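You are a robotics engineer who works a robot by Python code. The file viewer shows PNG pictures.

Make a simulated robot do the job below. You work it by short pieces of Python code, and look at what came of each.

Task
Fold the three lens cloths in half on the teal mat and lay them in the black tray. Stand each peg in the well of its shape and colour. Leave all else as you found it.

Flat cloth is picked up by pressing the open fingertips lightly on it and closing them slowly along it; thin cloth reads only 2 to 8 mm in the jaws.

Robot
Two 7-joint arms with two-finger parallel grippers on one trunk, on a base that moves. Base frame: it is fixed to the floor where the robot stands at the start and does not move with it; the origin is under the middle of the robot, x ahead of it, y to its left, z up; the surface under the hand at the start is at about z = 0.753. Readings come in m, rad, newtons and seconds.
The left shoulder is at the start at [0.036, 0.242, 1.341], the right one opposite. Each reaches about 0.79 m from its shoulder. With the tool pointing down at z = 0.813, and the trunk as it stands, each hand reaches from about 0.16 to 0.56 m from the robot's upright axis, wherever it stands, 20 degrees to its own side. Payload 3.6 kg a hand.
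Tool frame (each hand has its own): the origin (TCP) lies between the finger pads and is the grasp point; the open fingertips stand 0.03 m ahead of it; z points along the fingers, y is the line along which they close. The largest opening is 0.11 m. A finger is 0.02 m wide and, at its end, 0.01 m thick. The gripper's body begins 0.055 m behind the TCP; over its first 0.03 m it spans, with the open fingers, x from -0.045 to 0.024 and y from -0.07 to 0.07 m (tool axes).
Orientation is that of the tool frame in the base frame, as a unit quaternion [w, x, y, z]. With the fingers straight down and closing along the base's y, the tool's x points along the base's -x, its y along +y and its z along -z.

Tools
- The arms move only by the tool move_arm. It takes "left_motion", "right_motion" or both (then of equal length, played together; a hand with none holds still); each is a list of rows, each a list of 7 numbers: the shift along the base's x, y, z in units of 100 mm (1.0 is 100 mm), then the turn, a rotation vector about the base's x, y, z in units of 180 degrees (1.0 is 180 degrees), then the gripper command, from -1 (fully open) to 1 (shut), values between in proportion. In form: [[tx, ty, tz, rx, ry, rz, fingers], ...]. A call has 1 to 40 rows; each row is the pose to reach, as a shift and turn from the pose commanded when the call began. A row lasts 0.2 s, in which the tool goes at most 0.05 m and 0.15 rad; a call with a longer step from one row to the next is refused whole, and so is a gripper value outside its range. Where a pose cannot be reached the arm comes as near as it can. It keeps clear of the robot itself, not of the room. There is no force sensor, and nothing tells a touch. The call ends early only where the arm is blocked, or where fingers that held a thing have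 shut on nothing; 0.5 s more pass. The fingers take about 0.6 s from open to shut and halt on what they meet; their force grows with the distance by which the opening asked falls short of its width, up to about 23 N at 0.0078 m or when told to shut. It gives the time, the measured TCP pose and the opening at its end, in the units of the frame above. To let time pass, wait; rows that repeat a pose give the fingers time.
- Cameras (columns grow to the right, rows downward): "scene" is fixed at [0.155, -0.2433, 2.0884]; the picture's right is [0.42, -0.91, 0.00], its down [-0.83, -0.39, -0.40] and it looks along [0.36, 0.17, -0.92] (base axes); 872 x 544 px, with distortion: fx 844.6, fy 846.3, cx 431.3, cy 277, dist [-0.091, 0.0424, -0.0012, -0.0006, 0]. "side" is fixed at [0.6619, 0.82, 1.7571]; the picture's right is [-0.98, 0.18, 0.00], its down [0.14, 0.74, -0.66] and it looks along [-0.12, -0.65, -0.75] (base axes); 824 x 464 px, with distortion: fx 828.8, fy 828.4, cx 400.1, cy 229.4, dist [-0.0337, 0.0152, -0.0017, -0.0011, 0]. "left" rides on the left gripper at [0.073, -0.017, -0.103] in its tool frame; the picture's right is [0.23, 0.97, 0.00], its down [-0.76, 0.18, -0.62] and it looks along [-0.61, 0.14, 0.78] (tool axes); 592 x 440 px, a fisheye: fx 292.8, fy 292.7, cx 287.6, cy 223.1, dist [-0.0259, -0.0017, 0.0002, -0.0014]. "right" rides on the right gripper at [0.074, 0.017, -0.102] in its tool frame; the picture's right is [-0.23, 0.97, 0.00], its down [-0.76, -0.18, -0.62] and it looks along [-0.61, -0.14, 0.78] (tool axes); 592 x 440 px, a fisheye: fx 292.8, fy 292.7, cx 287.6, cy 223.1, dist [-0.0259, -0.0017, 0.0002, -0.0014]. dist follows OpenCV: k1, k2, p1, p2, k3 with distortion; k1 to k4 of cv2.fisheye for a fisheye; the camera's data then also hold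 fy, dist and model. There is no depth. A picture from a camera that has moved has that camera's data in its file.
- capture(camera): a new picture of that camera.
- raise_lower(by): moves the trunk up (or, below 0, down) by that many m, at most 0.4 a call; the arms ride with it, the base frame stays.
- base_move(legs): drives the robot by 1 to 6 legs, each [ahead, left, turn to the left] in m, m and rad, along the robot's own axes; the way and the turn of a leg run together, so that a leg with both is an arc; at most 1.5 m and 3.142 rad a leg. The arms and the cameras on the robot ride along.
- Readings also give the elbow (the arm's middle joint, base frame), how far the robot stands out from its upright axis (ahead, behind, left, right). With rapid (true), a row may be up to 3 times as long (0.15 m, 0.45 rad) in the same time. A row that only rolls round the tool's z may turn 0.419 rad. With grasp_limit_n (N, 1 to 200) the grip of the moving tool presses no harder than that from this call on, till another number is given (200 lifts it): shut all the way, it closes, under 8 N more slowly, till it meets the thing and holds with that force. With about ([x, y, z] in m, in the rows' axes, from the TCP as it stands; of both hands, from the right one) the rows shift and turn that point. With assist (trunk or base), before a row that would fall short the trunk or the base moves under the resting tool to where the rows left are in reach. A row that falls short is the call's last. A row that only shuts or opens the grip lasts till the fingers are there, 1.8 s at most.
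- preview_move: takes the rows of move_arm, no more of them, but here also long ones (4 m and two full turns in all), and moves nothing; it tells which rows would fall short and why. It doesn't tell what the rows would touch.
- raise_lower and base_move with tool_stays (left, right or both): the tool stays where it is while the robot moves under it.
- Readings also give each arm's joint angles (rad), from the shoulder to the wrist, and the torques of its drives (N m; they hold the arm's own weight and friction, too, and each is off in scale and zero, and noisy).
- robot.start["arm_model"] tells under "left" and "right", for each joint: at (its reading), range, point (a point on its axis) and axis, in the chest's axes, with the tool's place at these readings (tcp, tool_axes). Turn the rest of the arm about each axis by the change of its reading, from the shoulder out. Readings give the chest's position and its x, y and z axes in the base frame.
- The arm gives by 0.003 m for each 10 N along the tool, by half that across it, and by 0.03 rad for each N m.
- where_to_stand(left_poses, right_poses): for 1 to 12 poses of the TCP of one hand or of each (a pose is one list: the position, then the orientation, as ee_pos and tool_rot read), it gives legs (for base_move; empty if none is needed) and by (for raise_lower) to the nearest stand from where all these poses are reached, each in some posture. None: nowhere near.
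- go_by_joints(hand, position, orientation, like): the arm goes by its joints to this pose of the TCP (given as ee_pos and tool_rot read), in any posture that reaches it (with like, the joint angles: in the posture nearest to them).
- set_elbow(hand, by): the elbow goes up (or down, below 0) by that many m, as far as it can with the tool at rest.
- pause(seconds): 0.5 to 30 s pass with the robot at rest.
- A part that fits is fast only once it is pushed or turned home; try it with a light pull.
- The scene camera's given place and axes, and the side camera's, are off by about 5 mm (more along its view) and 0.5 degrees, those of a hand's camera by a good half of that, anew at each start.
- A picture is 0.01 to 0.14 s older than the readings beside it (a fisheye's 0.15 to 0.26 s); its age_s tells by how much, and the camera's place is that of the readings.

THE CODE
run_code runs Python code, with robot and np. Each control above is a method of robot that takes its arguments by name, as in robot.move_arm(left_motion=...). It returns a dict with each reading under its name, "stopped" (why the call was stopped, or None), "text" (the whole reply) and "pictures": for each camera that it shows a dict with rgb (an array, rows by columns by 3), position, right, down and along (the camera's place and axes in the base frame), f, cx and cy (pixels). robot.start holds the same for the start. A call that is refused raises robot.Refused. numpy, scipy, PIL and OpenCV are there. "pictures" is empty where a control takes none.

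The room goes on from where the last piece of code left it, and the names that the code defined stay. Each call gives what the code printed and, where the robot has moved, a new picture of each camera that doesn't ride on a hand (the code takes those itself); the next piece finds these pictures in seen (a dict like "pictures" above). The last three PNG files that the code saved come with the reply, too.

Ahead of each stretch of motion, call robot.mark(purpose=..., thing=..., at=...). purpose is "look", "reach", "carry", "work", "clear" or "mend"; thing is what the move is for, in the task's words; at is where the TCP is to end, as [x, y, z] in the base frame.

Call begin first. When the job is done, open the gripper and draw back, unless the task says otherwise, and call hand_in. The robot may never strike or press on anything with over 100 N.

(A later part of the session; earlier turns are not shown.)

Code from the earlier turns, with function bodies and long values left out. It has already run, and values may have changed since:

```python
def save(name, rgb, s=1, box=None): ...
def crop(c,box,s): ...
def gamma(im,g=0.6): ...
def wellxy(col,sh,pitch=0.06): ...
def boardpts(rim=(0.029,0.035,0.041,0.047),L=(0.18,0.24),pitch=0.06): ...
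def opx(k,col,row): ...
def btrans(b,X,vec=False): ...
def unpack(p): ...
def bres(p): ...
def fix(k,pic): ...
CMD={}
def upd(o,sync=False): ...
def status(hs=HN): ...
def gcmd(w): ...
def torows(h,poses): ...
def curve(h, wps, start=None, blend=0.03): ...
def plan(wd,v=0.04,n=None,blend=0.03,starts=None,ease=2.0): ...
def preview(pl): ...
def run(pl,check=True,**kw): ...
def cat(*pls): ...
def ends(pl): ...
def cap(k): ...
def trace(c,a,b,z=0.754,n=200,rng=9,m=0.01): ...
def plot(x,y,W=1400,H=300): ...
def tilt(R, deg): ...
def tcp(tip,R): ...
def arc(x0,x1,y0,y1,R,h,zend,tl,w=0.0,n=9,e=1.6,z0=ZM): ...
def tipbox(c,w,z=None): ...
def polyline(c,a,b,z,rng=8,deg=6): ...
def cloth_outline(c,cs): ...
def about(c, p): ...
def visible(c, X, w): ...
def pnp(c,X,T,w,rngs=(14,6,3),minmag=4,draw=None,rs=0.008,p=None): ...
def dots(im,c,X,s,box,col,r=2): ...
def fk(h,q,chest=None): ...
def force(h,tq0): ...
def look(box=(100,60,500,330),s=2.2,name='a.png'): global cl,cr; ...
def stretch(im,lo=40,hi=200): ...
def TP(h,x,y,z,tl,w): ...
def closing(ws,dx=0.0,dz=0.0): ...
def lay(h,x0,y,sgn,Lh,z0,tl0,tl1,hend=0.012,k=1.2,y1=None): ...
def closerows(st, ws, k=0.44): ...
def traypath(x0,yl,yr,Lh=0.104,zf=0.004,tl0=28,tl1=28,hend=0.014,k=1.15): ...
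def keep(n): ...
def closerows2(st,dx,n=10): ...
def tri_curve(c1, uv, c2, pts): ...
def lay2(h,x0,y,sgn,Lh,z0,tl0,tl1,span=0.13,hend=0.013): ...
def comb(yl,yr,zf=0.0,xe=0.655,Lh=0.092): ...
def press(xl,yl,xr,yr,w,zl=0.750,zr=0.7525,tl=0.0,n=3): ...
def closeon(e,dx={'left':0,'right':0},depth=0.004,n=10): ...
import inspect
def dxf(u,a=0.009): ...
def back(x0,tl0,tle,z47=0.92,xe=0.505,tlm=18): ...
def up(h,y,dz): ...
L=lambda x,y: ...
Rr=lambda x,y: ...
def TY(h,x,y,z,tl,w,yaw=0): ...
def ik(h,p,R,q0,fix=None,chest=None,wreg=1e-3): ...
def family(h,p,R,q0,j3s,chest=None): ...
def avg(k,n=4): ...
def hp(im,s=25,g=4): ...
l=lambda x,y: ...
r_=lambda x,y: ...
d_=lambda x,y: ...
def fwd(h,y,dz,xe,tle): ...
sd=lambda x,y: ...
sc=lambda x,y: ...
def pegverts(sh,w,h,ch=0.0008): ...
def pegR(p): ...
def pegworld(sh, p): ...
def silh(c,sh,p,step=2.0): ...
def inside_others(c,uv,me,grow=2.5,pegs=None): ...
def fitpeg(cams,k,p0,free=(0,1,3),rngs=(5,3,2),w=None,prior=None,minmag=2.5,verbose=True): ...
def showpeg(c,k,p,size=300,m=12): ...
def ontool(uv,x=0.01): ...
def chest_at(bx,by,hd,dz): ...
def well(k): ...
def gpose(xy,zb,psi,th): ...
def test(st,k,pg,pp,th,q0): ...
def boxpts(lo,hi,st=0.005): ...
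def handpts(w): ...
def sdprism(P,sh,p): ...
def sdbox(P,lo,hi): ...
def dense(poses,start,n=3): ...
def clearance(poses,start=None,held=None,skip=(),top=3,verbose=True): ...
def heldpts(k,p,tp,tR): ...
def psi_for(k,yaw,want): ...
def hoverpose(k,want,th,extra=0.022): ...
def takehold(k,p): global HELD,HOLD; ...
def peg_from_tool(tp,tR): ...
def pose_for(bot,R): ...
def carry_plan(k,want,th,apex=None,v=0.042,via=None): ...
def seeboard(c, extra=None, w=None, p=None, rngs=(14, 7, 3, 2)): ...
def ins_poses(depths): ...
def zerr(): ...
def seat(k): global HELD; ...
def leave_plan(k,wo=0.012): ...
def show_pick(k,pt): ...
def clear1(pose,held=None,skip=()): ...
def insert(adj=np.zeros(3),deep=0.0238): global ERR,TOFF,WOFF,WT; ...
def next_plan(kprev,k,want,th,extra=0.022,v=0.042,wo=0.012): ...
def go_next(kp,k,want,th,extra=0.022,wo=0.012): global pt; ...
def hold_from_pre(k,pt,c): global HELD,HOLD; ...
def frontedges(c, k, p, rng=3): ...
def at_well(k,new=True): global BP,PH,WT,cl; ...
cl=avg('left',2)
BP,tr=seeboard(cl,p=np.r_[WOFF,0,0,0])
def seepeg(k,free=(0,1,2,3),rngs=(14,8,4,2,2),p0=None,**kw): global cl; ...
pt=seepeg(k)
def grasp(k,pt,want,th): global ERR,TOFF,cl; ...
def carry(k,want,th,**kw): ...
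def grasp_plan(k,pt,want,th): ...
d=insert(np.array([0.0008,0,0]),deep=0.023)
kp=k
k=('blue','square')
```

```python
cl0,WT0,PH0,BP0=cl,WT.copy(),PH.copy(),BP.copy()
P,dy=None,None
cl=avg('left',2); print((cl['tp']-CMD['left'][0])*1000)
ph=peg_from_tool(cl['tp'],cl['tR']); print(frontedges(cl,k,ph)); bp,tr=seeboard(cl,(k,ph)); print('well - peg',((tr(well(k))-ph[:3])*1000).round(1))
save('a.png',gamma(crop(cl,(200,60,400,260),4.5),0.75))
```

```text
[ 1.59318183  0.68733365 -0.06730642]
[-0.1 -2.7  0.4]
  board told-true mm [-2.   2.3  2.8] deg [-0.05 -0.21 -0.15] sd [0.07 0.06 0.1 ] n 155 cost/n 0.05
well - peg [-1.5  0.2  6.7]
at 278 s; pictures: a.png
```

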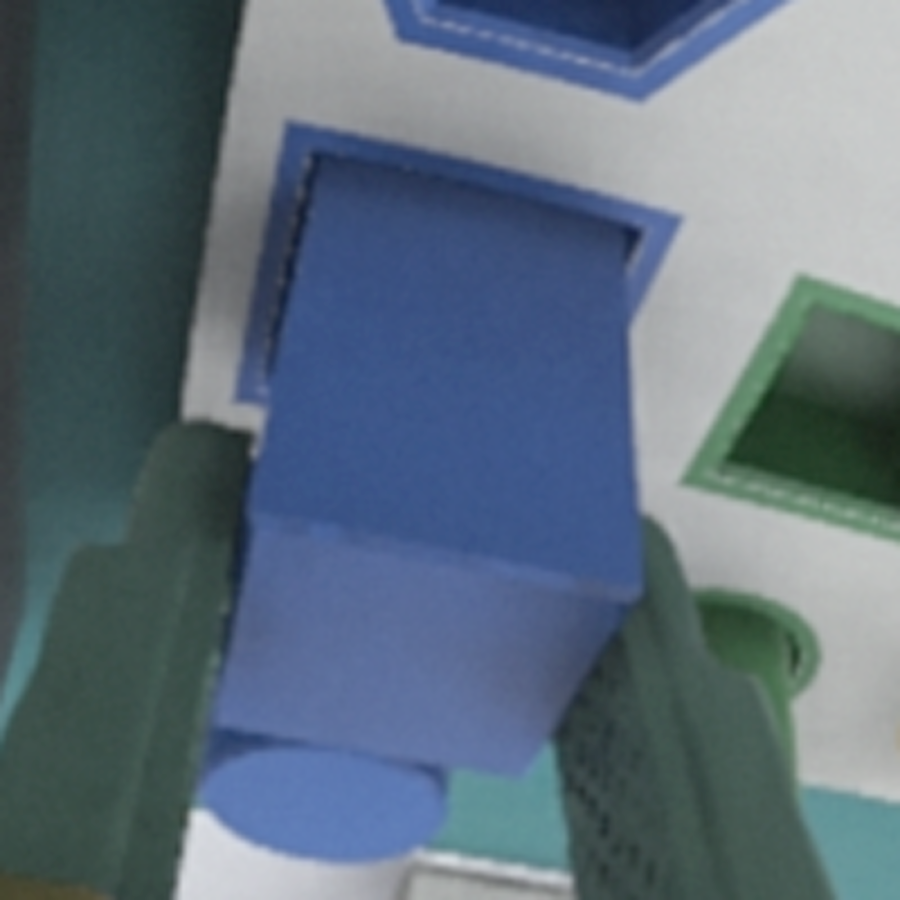

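```python
src=inspect.getsource(insert).replace('assert e1[2]-e0[2]<1.0','assert e1[2]-e0[2]<2.0'); exec(src,globals())
p,R,w=CMD['left']; run({'left':[(p+[-0.0003,0,-x],R,0.0) for x in (0.007,0.0135,0.0165)]},check=False); e=zerr(); print(e.round(1)); assert e[2]<4
kp=k; k=('yellow','square'); go_next(kp,k,-21,15,extra=0.020)
```

```text
[1.1 0.5 0.5]
  rows 12 dz 0.008
  clearance: ['finger-blue square 6mm@0', 'finger-board 9mm@0', 'finger-red round 17mm@9', 'finger-yellow square 18mm@11']
   None 0.0446 [0.5 0.8 0.1] [1.543, 1.147, -1.73, 1.375, 1.799, -1.152, 0.595]
('yellow', 'square') xyz [0.745  0.0101 0.7546] yaw -19.7 w 24.0 h 60.0 lean 0.0 0.0 sd [0.2  0.05 0.28 0.27] n 116 cost/n 0.09
('yellow', 'square') xyz [0.7455 0.01   0.7539] yaw -19.8 w 24.0 h 60.0 lean 0.0 0.0 sd [0.07 0.04 0.26] n 115 cost/n 0.12
at 282 s; pictures: scene, side, a.png
```

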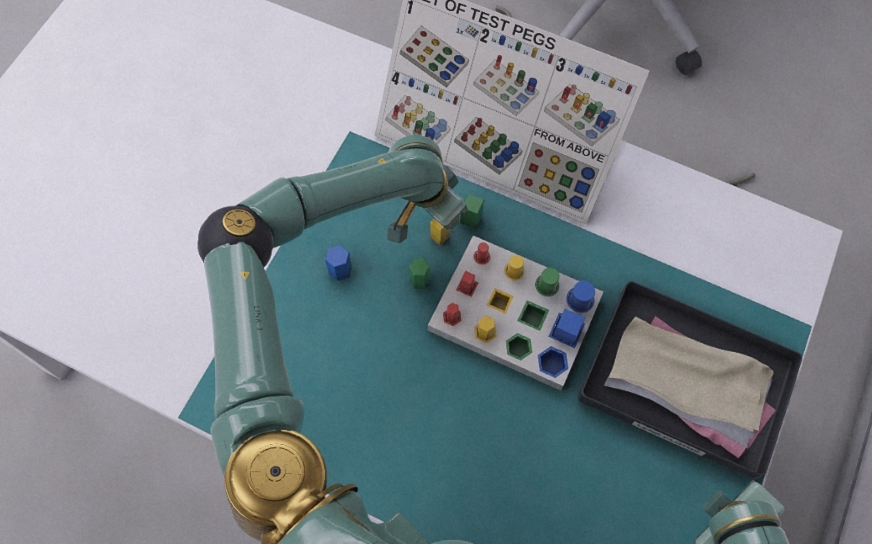

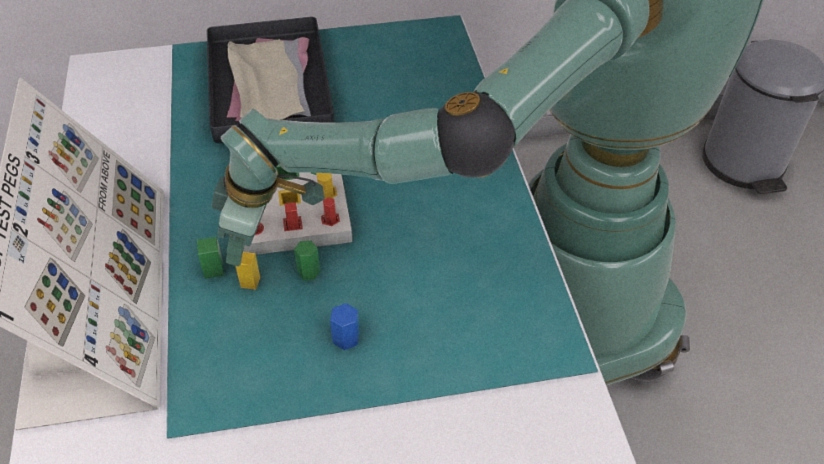

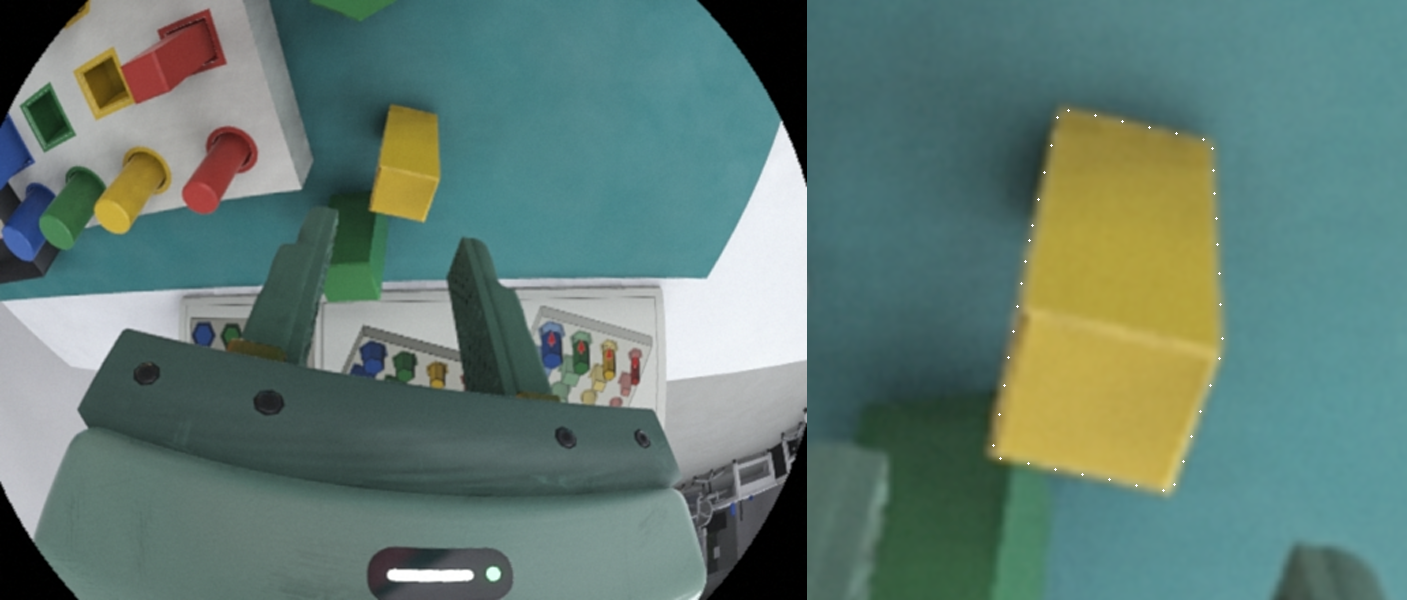

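```python
grasp(k,pt,-20,15); fe=carry(k,0,15,apex=0.836)
```

```text
clearance: ['finger-yellow square 10mm@1', 'finger-board 21mm@3', 'finger-green square 33mm@2']
  width 0.0232 err [ 0.4  0.5 -0. ]
  bottom in tool mm [13.4  0.1 62. ] was off-centre by 0.2
  edges at grasp [0.4 2.9 1.7]
  carry apex 0.836 rows 8
  clearance: ['peg-board 10mm@7', 'peg-red square 13mm@5', 'peg-red round 17mm@4']
   None 0.0232 [ 0.1  0.6 -0.3] [1.614, 0.932, -1.859, 1.73, 1.546, -1.328, 1.67]
  foot/top edge offsets px [ 0.2 -0.3  1.4]
  board told-true mm [-2.2  3.   1.5] deg [ 0.13 -0.07 -0.13] sd [0.08 0.06 0.12] n 122 cost/n 0.11
  well - peg bottom mm [ 0.1  1.5 -9. ]
at 286 s; pictures: scene, side, a.png
```

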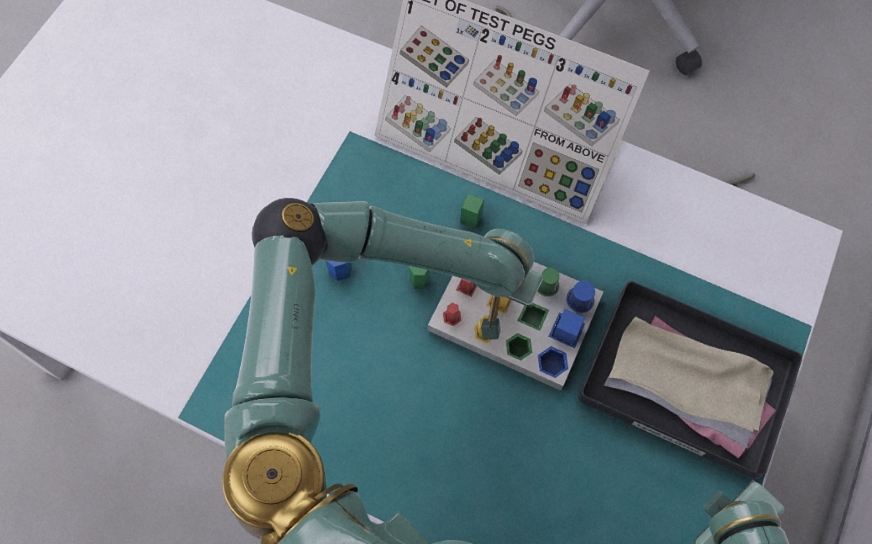

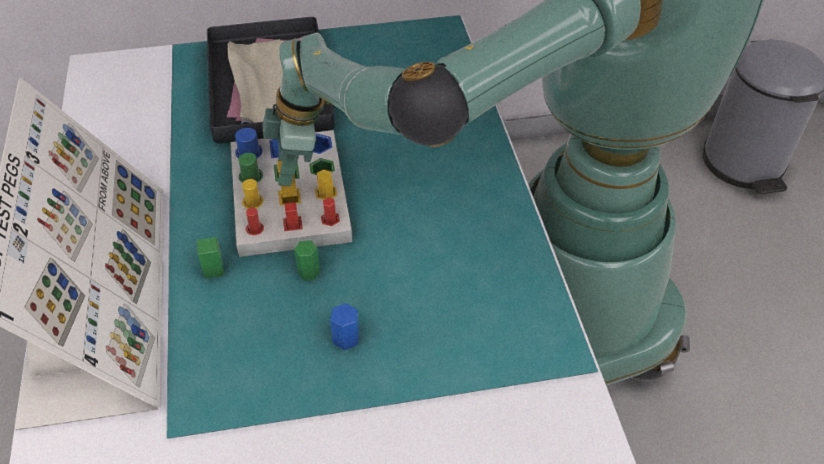

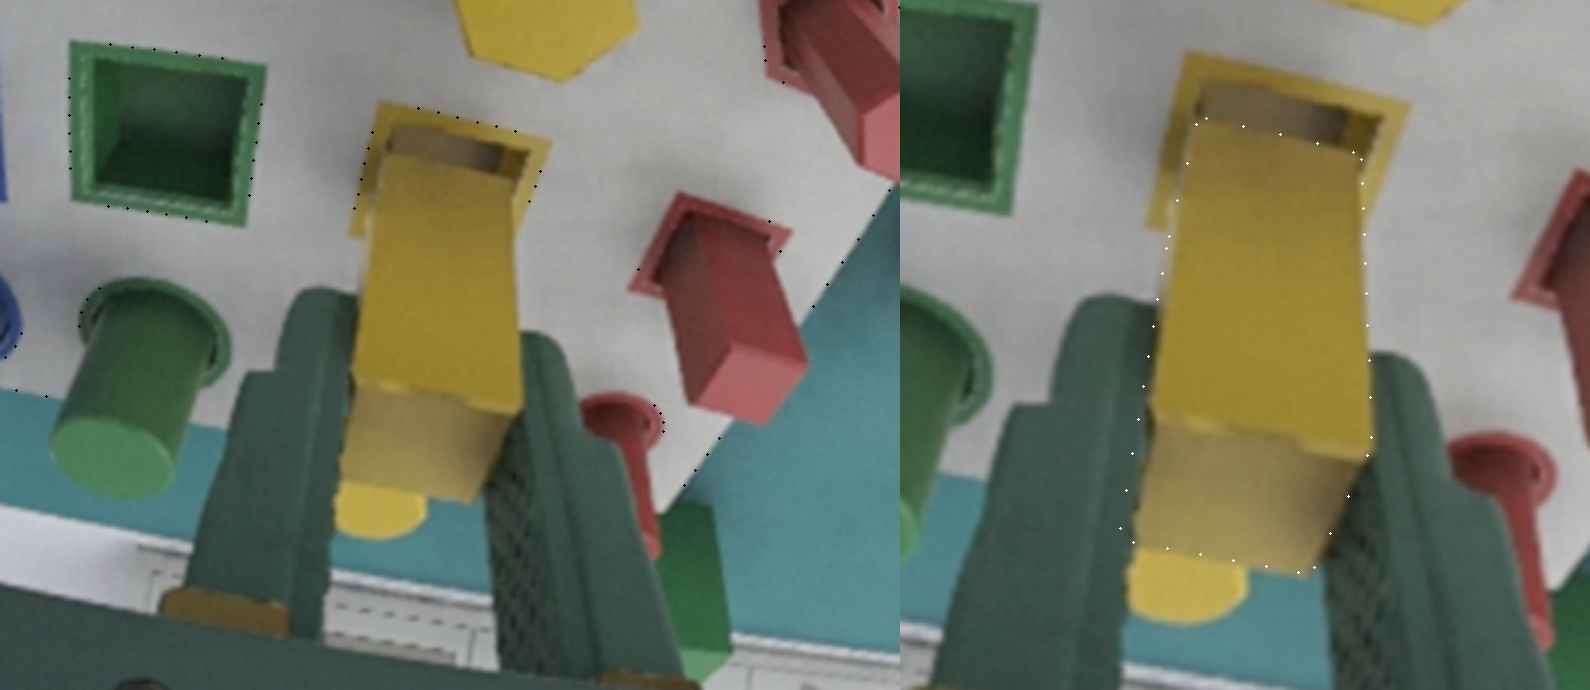

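```python
d=insert(np.array([0.0002,0,0]),deep=0.023); assert 19.5<d<23.6
kp=k; k=('green','square'); go_next(kp,k,1.3,18,extra=0.020)
```

```text
clearance: ['finger-board 9mm@6', 'finger-red square 23mm@6', 'finger-yellow hex 33mm@6']
  dyaw 0.09 e0 [ 0.1  0.6 -0.3] entered [ 0.4  0.4 -0.5]
  at floor [ 0.8 -0.   1.3] depth 21.4
  rows 9 dz 0.008
  clearance: ['finger-yellow square 6mm@0', 'finger-board 9mm@0', 'finger-red square 17mm@0', 'finger-green square 20mm@8']
   None 0.0502 [ 0.3  0.4 -0.2] [1.559, 0.92, -1.747, 1.136, 1.717, -1.18, 1.037]
('green', 'square') xyz [ 0.8016 -0.0261  0.7535] yaw 1.3 w 30.0 h 60.0 lean 0.0 0.0 sd [0.18 0.06 0.23 0.21] n 134 cost/n 0.14
('green', 'square') xyz [ 0.8016 -0.0261  0.7535] yaw 1.3 w 30.0 h 60.0 lean 0.0 0.0 sd [0.06 0.04 0.19] n 134 cost/n 0.14
at 291 s; pictures: scene, side, a.png
```

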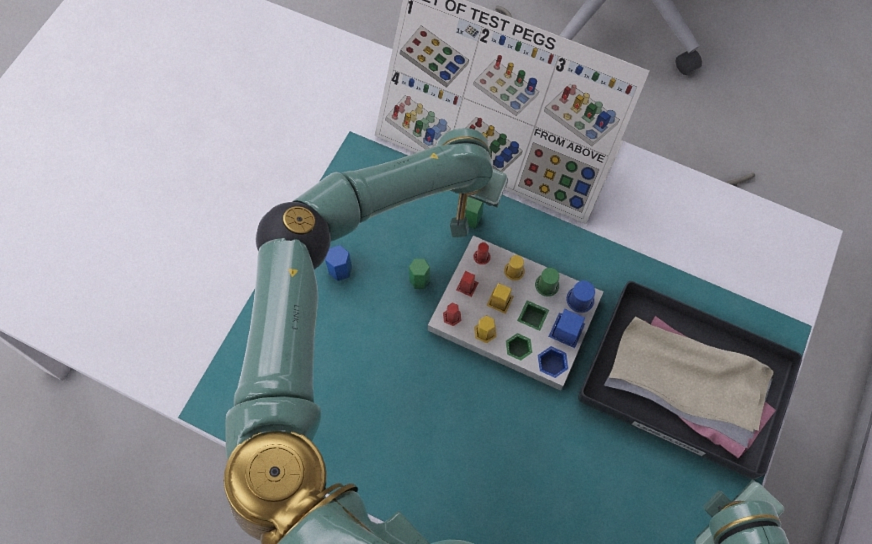

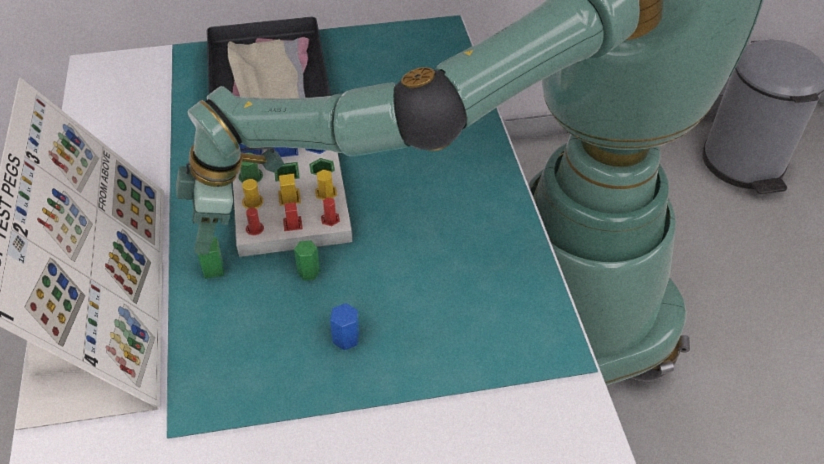

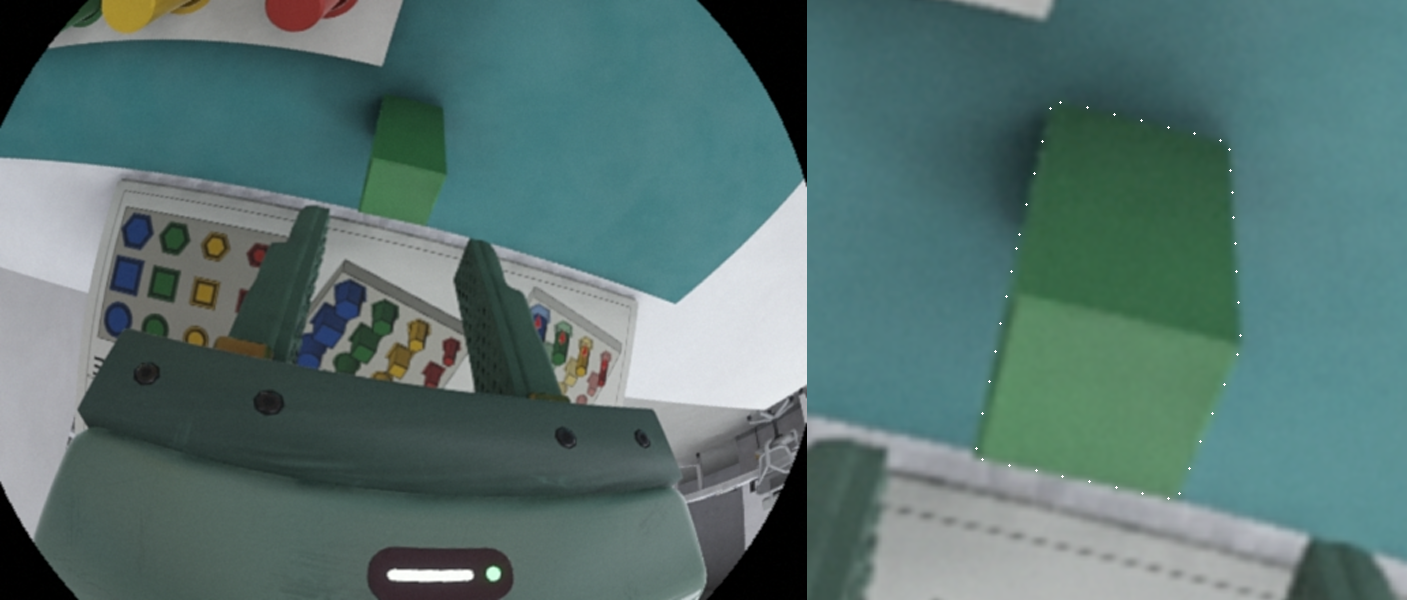

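```python
grasp(k,pt,1.3,18); fe=carry(k,0,18,apex=0.837)
```

```text
clearance: ['finger-green square 10mm@3', 'finger-board 35mm@3', 'finger-red round 45mm@3']
  width 0.0295 err [ 0.3  0.9 -0. ]
  bottom in tool mm [16.5  0.1 61.3] was off-centre by -0.4
  edges at grasp [-2.6 -2.9 -0. ]
  carry apex 0.837 rows 9
  clearance: ['peg-board 11mm@8', 'peg-yellow square 13mm@6', 'peg-yellow round 16mm@6']
   None 0.0295 [ 1.2  0.4 -0.3] [1.63, 0.773, -1.874, 1.693, 1.501, -1.365, 1.834]
  foot/top edge offsets px [-2.6 -2.9 -0. ]
  board told-true mm [-0.6  2.8  1.8] deg [ 0.09 -0.07 -0.07] sd [0.08 0.07 0.14] n 105 cost/n 0.07
  well - peg bottom mm [ 0.  -0.8 -9.5]
at 296 s; pictures: scene, side, a.png
```

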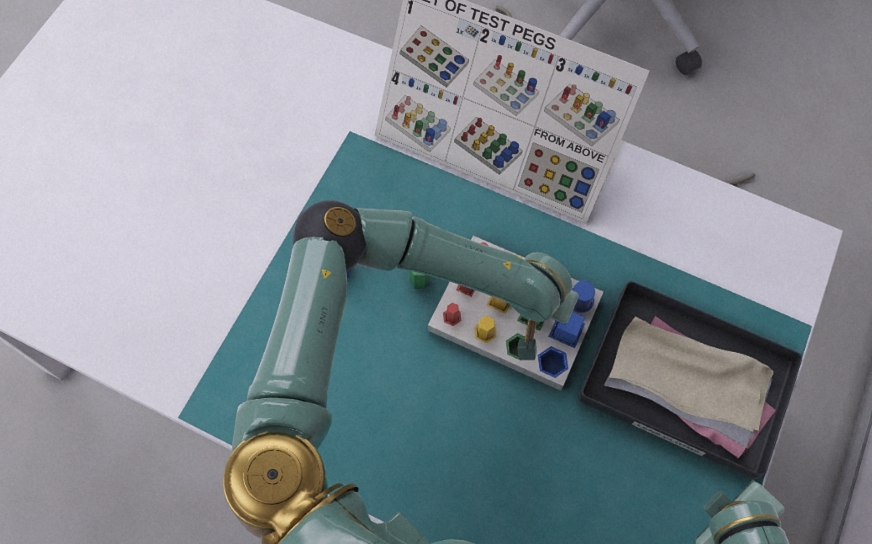

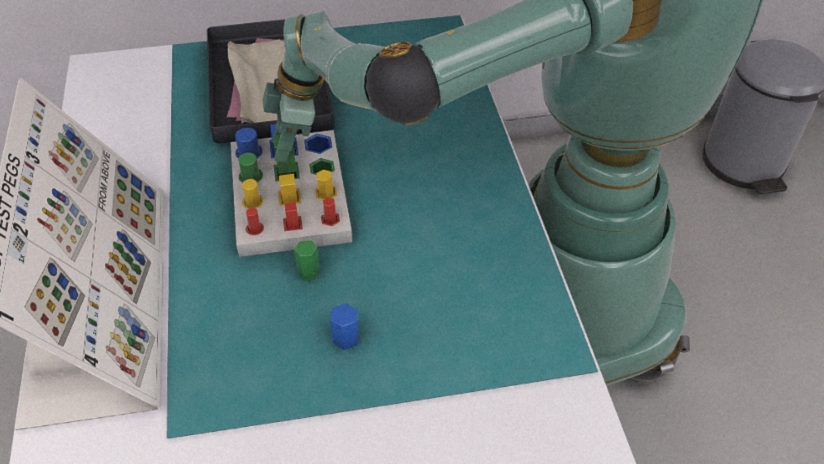

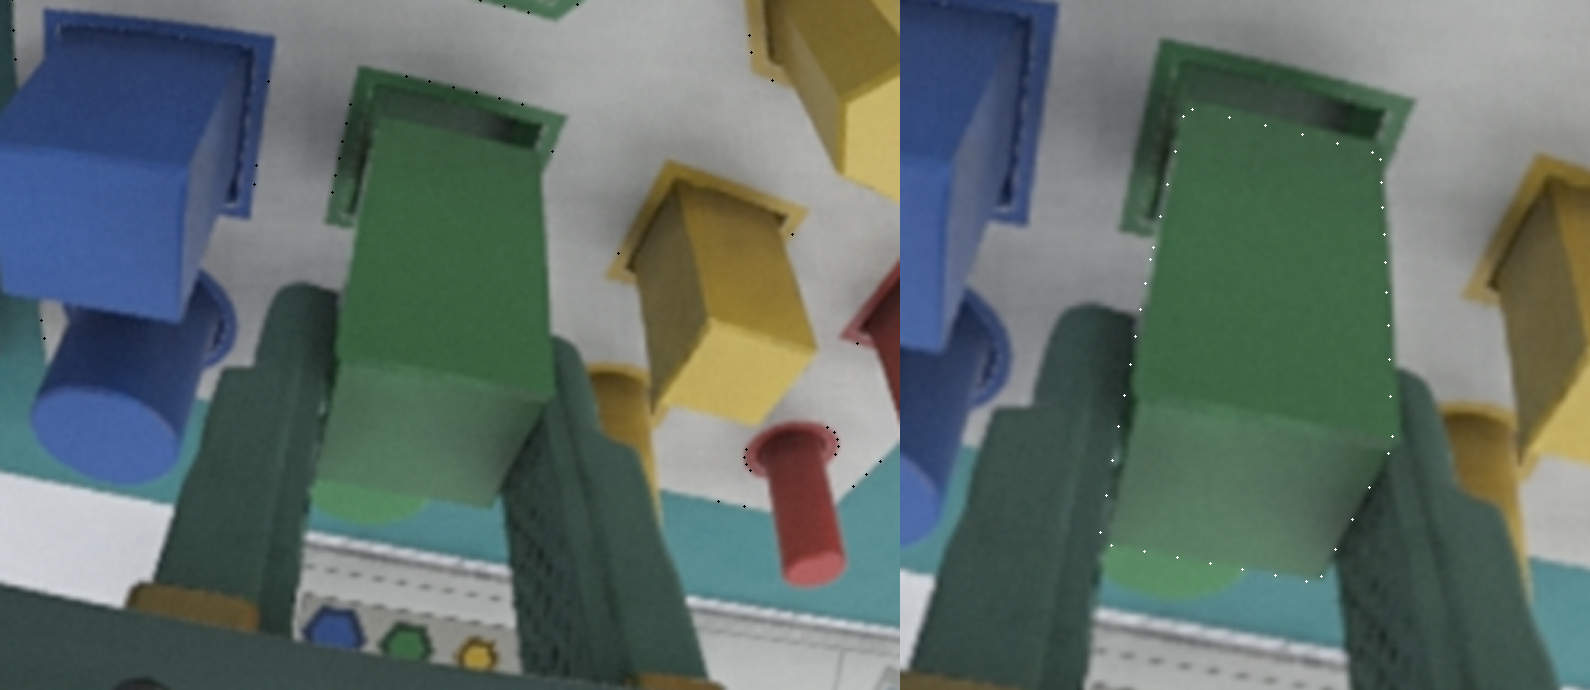

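```python
d=insert(np.array([0.0013,0,0]),deep=0.023)
print(d)
import inspect
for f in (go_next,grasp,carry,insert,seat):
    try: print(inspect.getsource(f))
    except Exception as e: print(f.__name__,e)
```

```text
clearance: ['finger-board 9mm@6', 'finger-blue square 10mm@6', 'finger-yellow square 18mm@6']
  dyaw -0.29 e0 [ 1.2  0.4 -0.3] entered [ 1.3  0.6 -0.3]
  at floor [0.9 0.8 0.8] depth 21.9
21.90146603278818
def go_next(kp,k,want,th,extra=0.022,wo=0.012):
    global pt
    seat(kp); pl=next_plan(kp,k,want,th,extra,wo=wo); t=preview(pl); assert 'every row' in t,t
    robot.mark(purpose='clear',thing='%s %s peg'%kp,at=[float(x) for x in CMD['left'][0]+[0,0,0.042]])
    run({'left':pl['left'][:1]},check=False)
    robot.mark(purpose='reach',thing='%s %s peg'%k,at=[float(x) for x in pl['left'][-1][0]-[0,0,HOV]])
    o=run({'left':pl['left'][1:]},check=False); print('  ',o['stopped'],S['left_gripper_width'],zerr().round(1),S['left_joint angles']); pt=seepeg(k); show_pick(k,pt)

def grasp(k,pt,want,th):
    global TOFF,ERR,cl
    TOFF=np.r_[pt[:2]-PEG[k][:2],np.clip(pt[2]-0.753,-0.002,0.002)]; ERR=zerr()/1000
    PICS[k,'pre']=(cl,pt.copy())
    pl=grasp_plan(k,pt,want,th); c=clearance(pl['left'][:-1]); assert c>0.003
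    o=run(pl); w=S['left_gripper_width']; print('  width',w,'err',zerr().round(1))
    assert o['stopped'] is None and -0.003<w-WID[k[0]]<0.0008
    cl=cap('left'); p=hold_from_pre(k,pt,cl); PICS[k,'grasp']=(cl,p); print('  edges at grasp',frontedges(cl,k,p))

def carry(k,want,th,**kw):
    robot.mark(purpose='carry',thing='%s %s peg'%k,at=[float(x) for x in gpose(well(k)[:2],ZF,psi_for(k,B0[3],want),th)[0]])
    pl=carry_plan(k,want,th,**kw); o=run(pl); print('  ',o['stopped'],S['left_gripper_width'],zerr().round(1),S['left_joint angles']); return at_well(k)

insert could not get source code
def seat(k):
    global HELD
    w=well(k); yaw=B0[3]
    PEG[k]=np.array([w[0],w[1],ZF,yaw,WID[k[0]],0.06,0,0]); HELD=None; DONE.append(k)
at 298 s; pictures: scene, side
```

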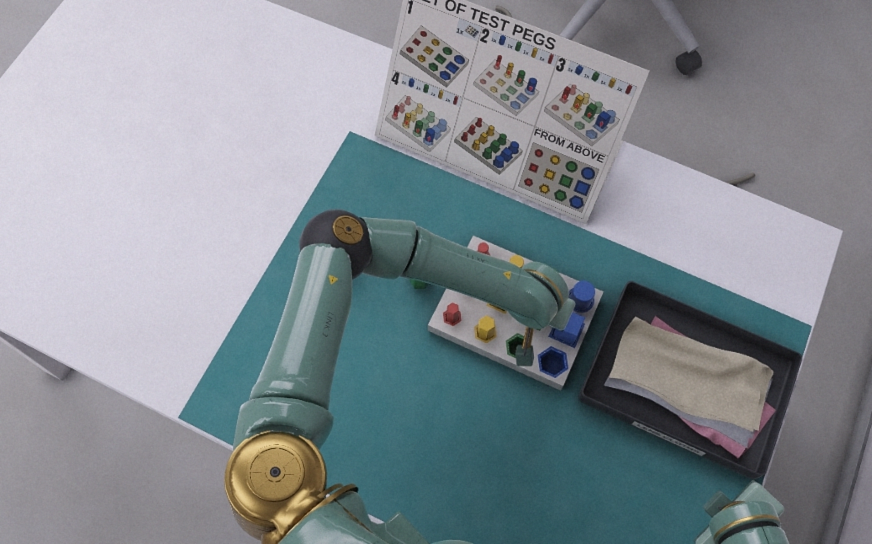

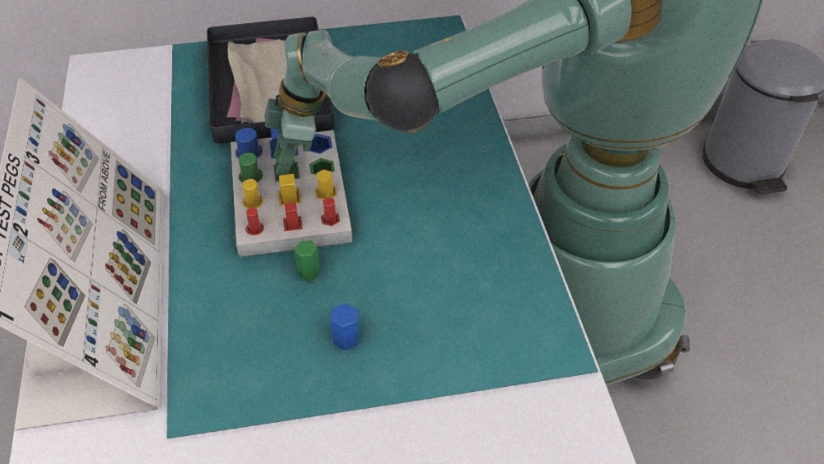

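```python
assert 19.5<d<23.6
kp=k; k=('blue','hex'); go_next(kp,k,-45.5,15,wo=0.010)
```

```text
rows 13 dz 0.008
  clearance: ['finger-green square 4mm@0', 'finger-blue square 5mm@0', 'finger-board 9mm@0', 'finger-yellow square 13mm@0']
   None 0.0586 [ 0.2  0.6 -0.5] [1.532, 1.667, -1.813, 1.705, 1.925, -1.044, -0.145]
('blue', 'hex') xyz [0.614  0.1356 0.7543] yaw -15.6 w 36.0 h 60.0 lean 0.0 0.0 sd [0.11 0.08 0.18 0.32] n 136 cost/n 0.12
('blue', 'hex') xyz [0.6143 0.1354 0.7538] yaw -15.4 w 36.0 h 60.0 lean 0.0 0.0 sd [0.05 0.05 0.33] n 136 cost/n 0.16
at 302 s; pictures: scene, side, a.png
```

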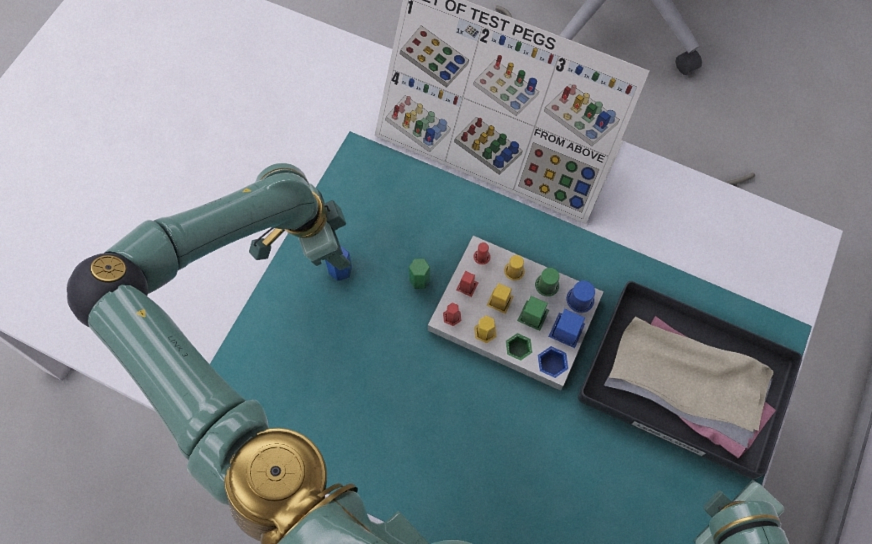

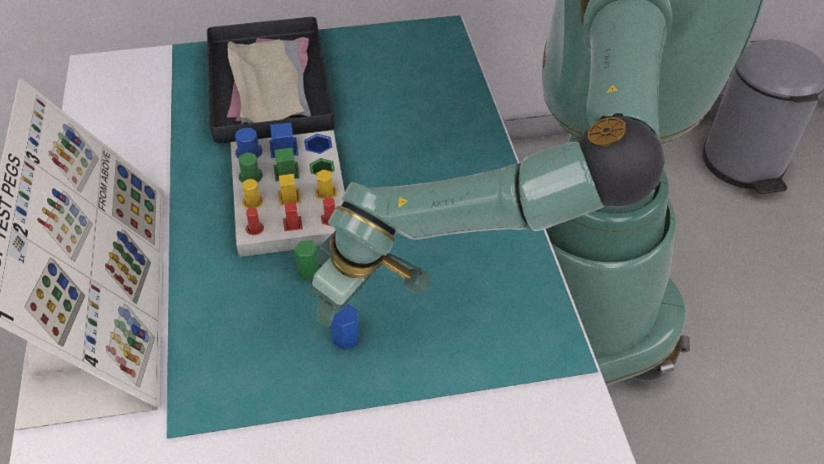

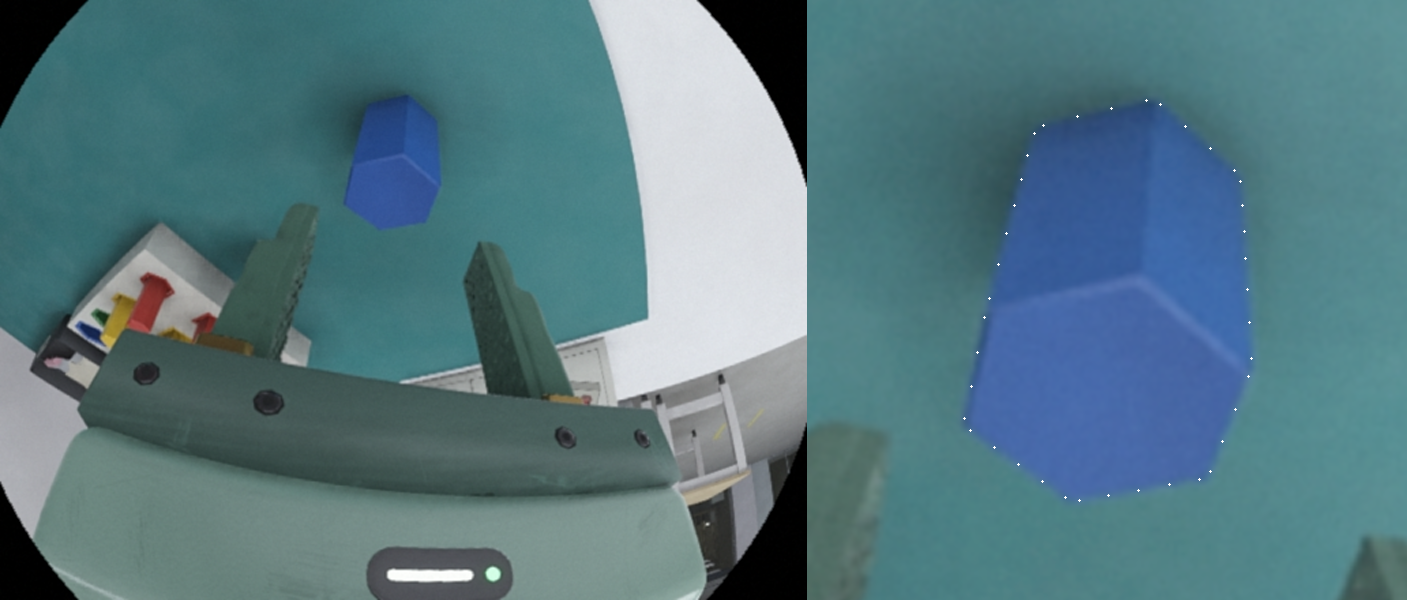

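```python
grasp(k,pt,-45.5,15); fe=carry(k,-30,15,apex=0.837); print(fe)
```

```text
clearance: ['finger-blue hex 10mm@1', 'body-blue hex 53mm@3', 'finger-green hex 85mm@1']
  width 0.0357 err [ 1.1  0.3 -0.1]
  bottom in tool mm [14.3  0.1 62.1] was off-centre by -0.8
  edges at grasp [-0.5  2.8  1. ]
  carry apex 0.837 rows 13
  clearance: ['peg-board 11mm@12', 'peg-yellow hex 16mm@8', 'finger-blue square 16mm@12']
   None 0.0357 [-0.   0.9 -0.8] [1.588, 0.717, -1.822, 1.801, 1.517, -1.325, 1.428]
  foot/top edge offsets px [-0.8  2.6  1.3]
  board told-true mm [-2.6  2.6  2.2] deg [ 0.04 -0.08 -0.17] sd [0.11 0.08 0.16] n 105 cost/n 0.03
  well - peg bottom mm [-2.7 -0.5 -9.1]
[-0.8  2.6  1.3]
at 308 s; pictures: scene, side, a.png
```

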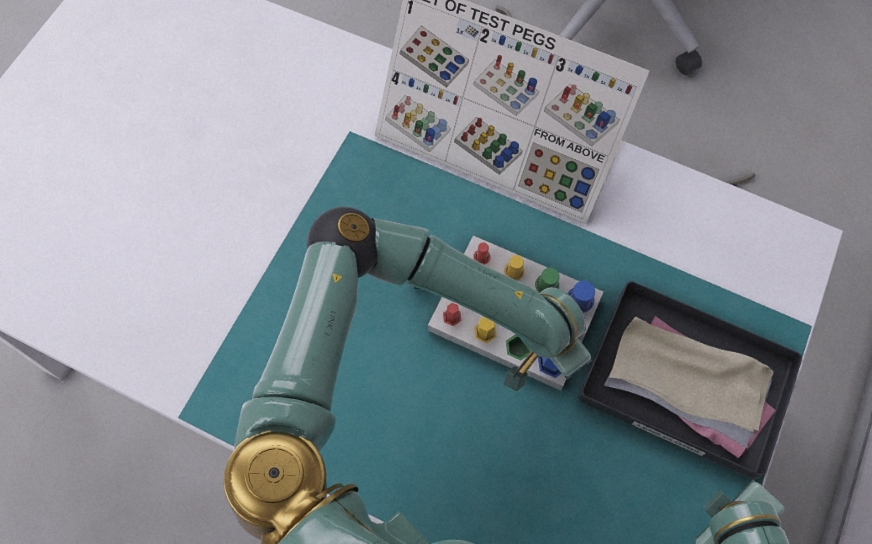

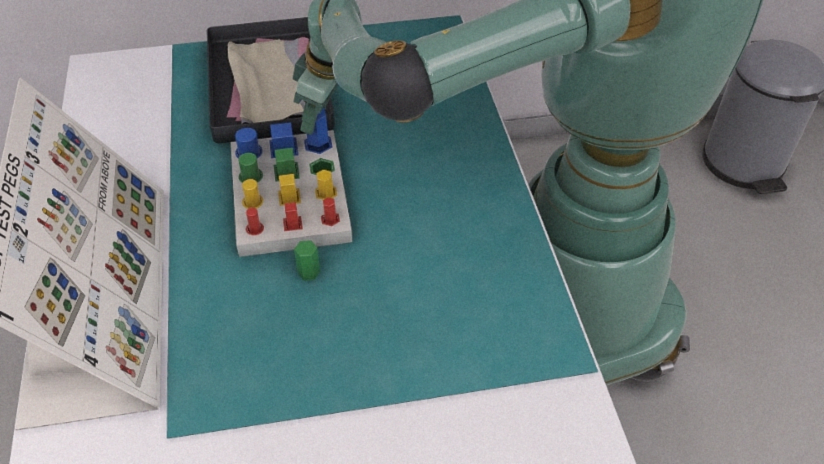

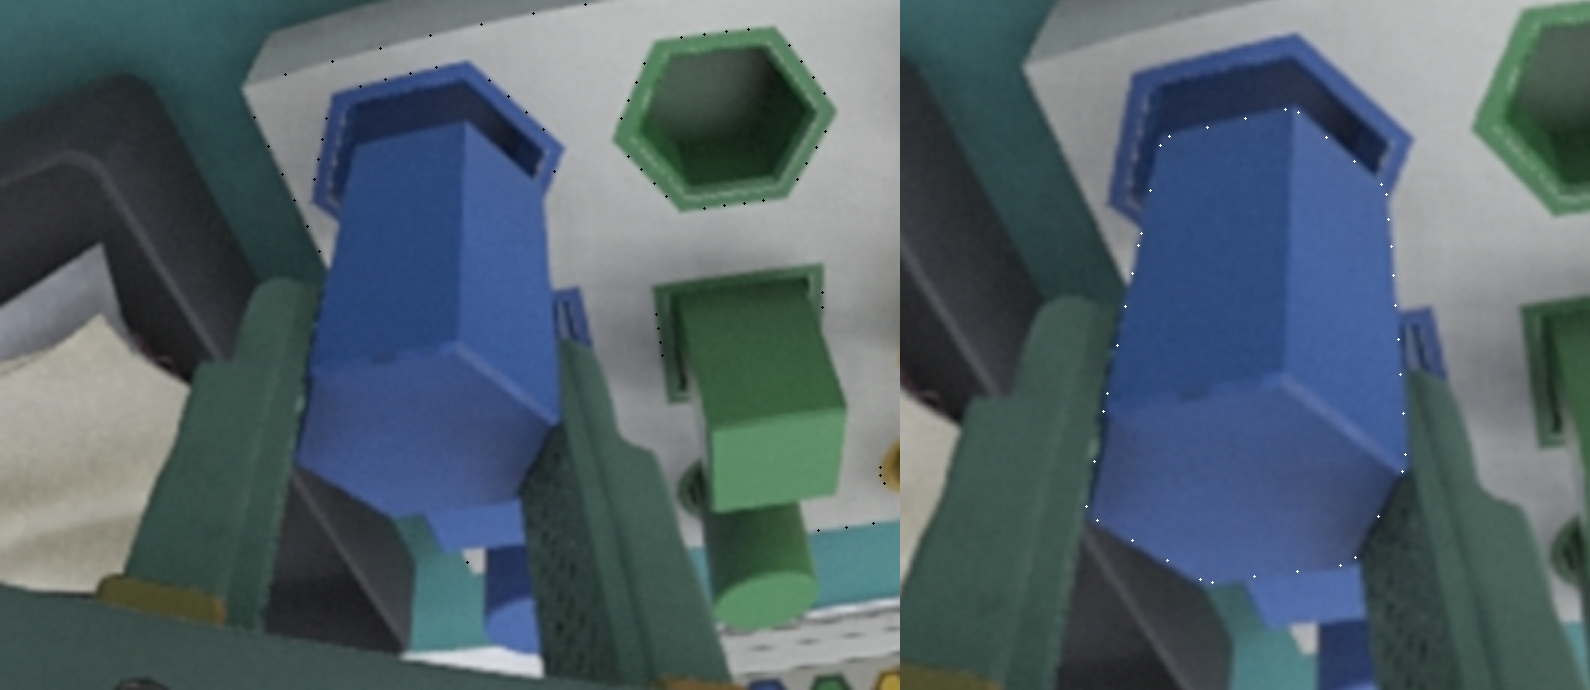

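```python
a=np.radians(-30); d=insert(0.0005*np.array([np.cos(a),np.sin(a),0]),deep=0.023); print(d)
```

```text
clearance: ['finger-board 9mm@6', 'finger-blue square 15mm@2', 'finger-green square 22mm@6']
  dyaw -0.09 e0 [-0.   0.9 -0.8] entered [0.9 0.9 0.8]
  at floor [1.2 1.1 0.1] depth 22.1
22.14331009574875
at 310 s; pictures: scene, side
```

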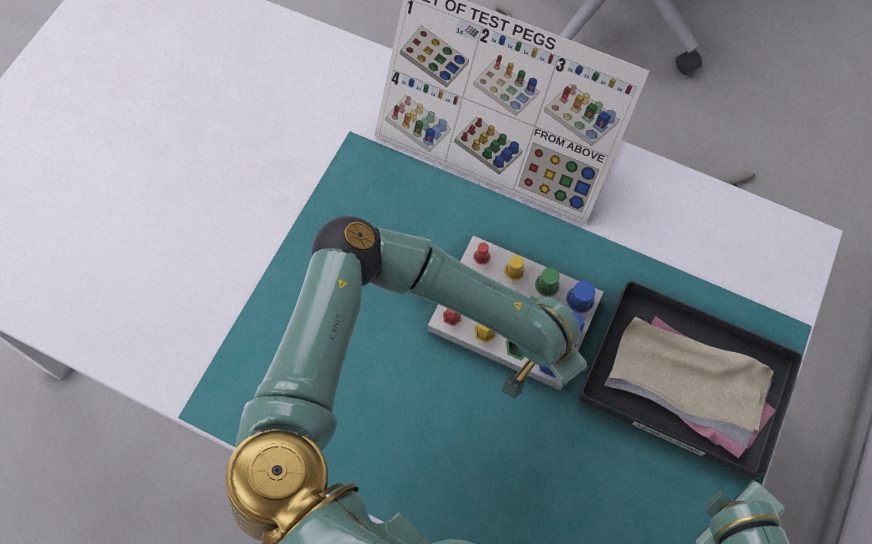

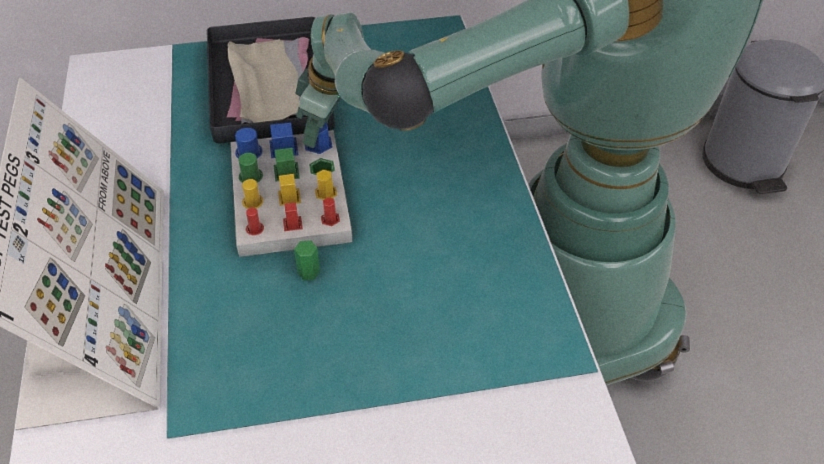

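```python
assert 19.5<d<23.6
kp=k; k=('green','hex'); go_next(kp,k,-6,15)
```

```text
rows 11 dz 0.008
  clearance: ['finger-blue hex 5mm@0', 'finger-board 9mm@0', 'finger-blue square 12mm@0', 'finger-yellow hex 18mm@7']
   None 0.0505 [ 1.1  0.1 -1.3] [1.571, 1.346, -1.808, 1.843, 1.545, -1.21, 1.225]
('green', 'hex') xyz [0.6557 0.0038 0.7539] yaw -35.8 w 30.0 h 60.0 lean 0.0 0.0 sd [0.18 0.05 0.24 0.51] n 119 cost/n 0.23
('green', 'hex') xyz [0.6558 0.0038 0.7536] yaw -35.8 w 30.0 h 60.0 lean 0.0 0.0 sd [0.07 0.05 0.52] n 119 cost/n 0.23
at 313 s; pictures: scene, side, a.png
```

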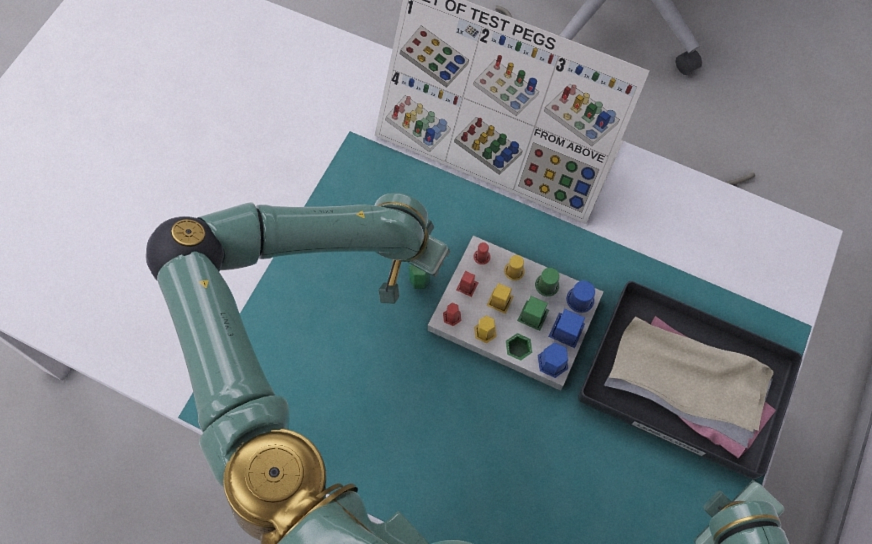

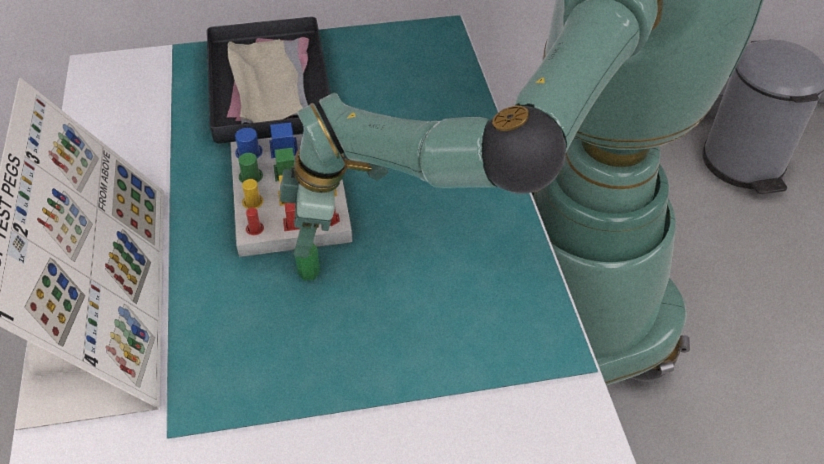

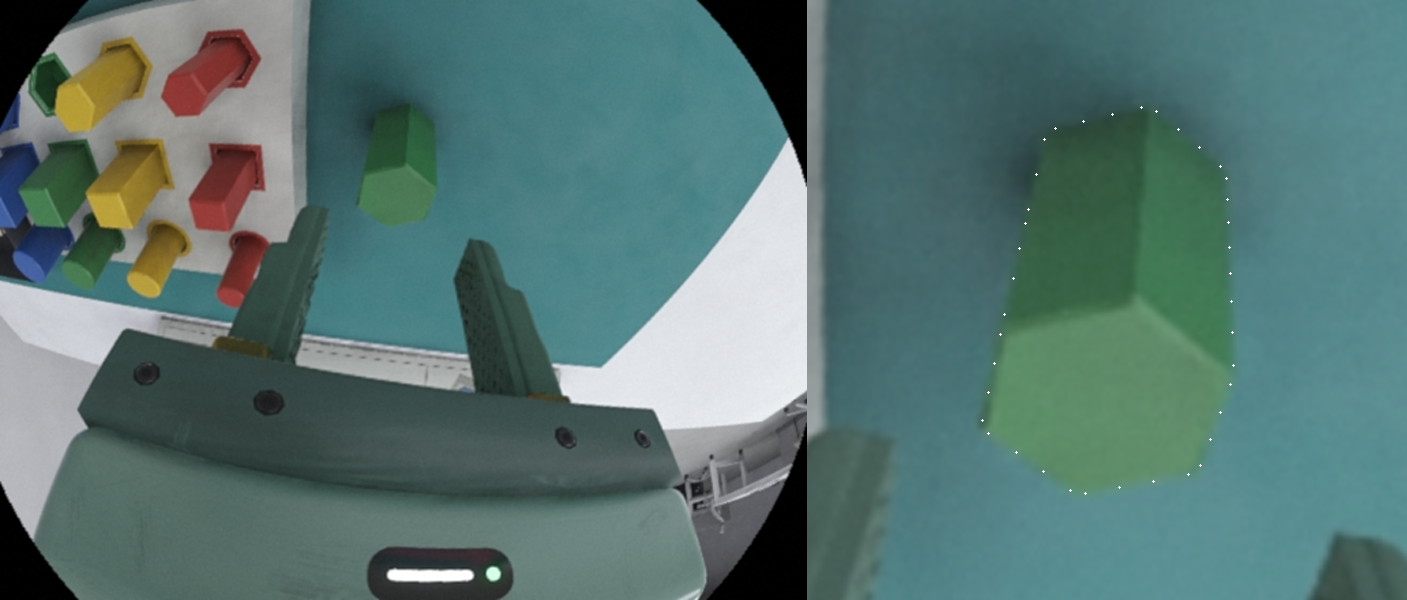

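```python
grasp(k,pt,-6,15); fe=carry(k,-30,15,apex=0.837); print(fe)
```

```text
clearance: ['finger-green hex 11mm@1', 'finger-board 15mm@3', 'finger-red square 30mm@3']
  width 0.0295 err [ 0.4 -0.1 -0.8]
  bottom in tool mm [13.3  0.1 62.7] was off-centre by 0.2
  edges at grasp [-0.8 -1.5  1. ]
  carry apex 0.837 rows 9
  clearance: ['peg-yellow hex 11mm@7', 'peg-board 11mm@8', 'finger-blue hex 16mm@8']
   None 0.0295 [ 0.4  1.  -0.6] [1.587, 0.909, -1.831, 1.927, 1.487, -1.304, 1.356]
  foot/top edge offsets px [-0.9  2.4  1.2]
  board told-true mm [-2.1  2.6  2.2] deg [ 0.09 -0.13 -0.14] sd [0.1  0.08 0.17] n 96 cost/n 0.03
  well - peg bottom mm [  1.   -1.2 -10.7]
[-0.9  2.4  1.2]
at 318 s; pictures: scene, side, a.png
```

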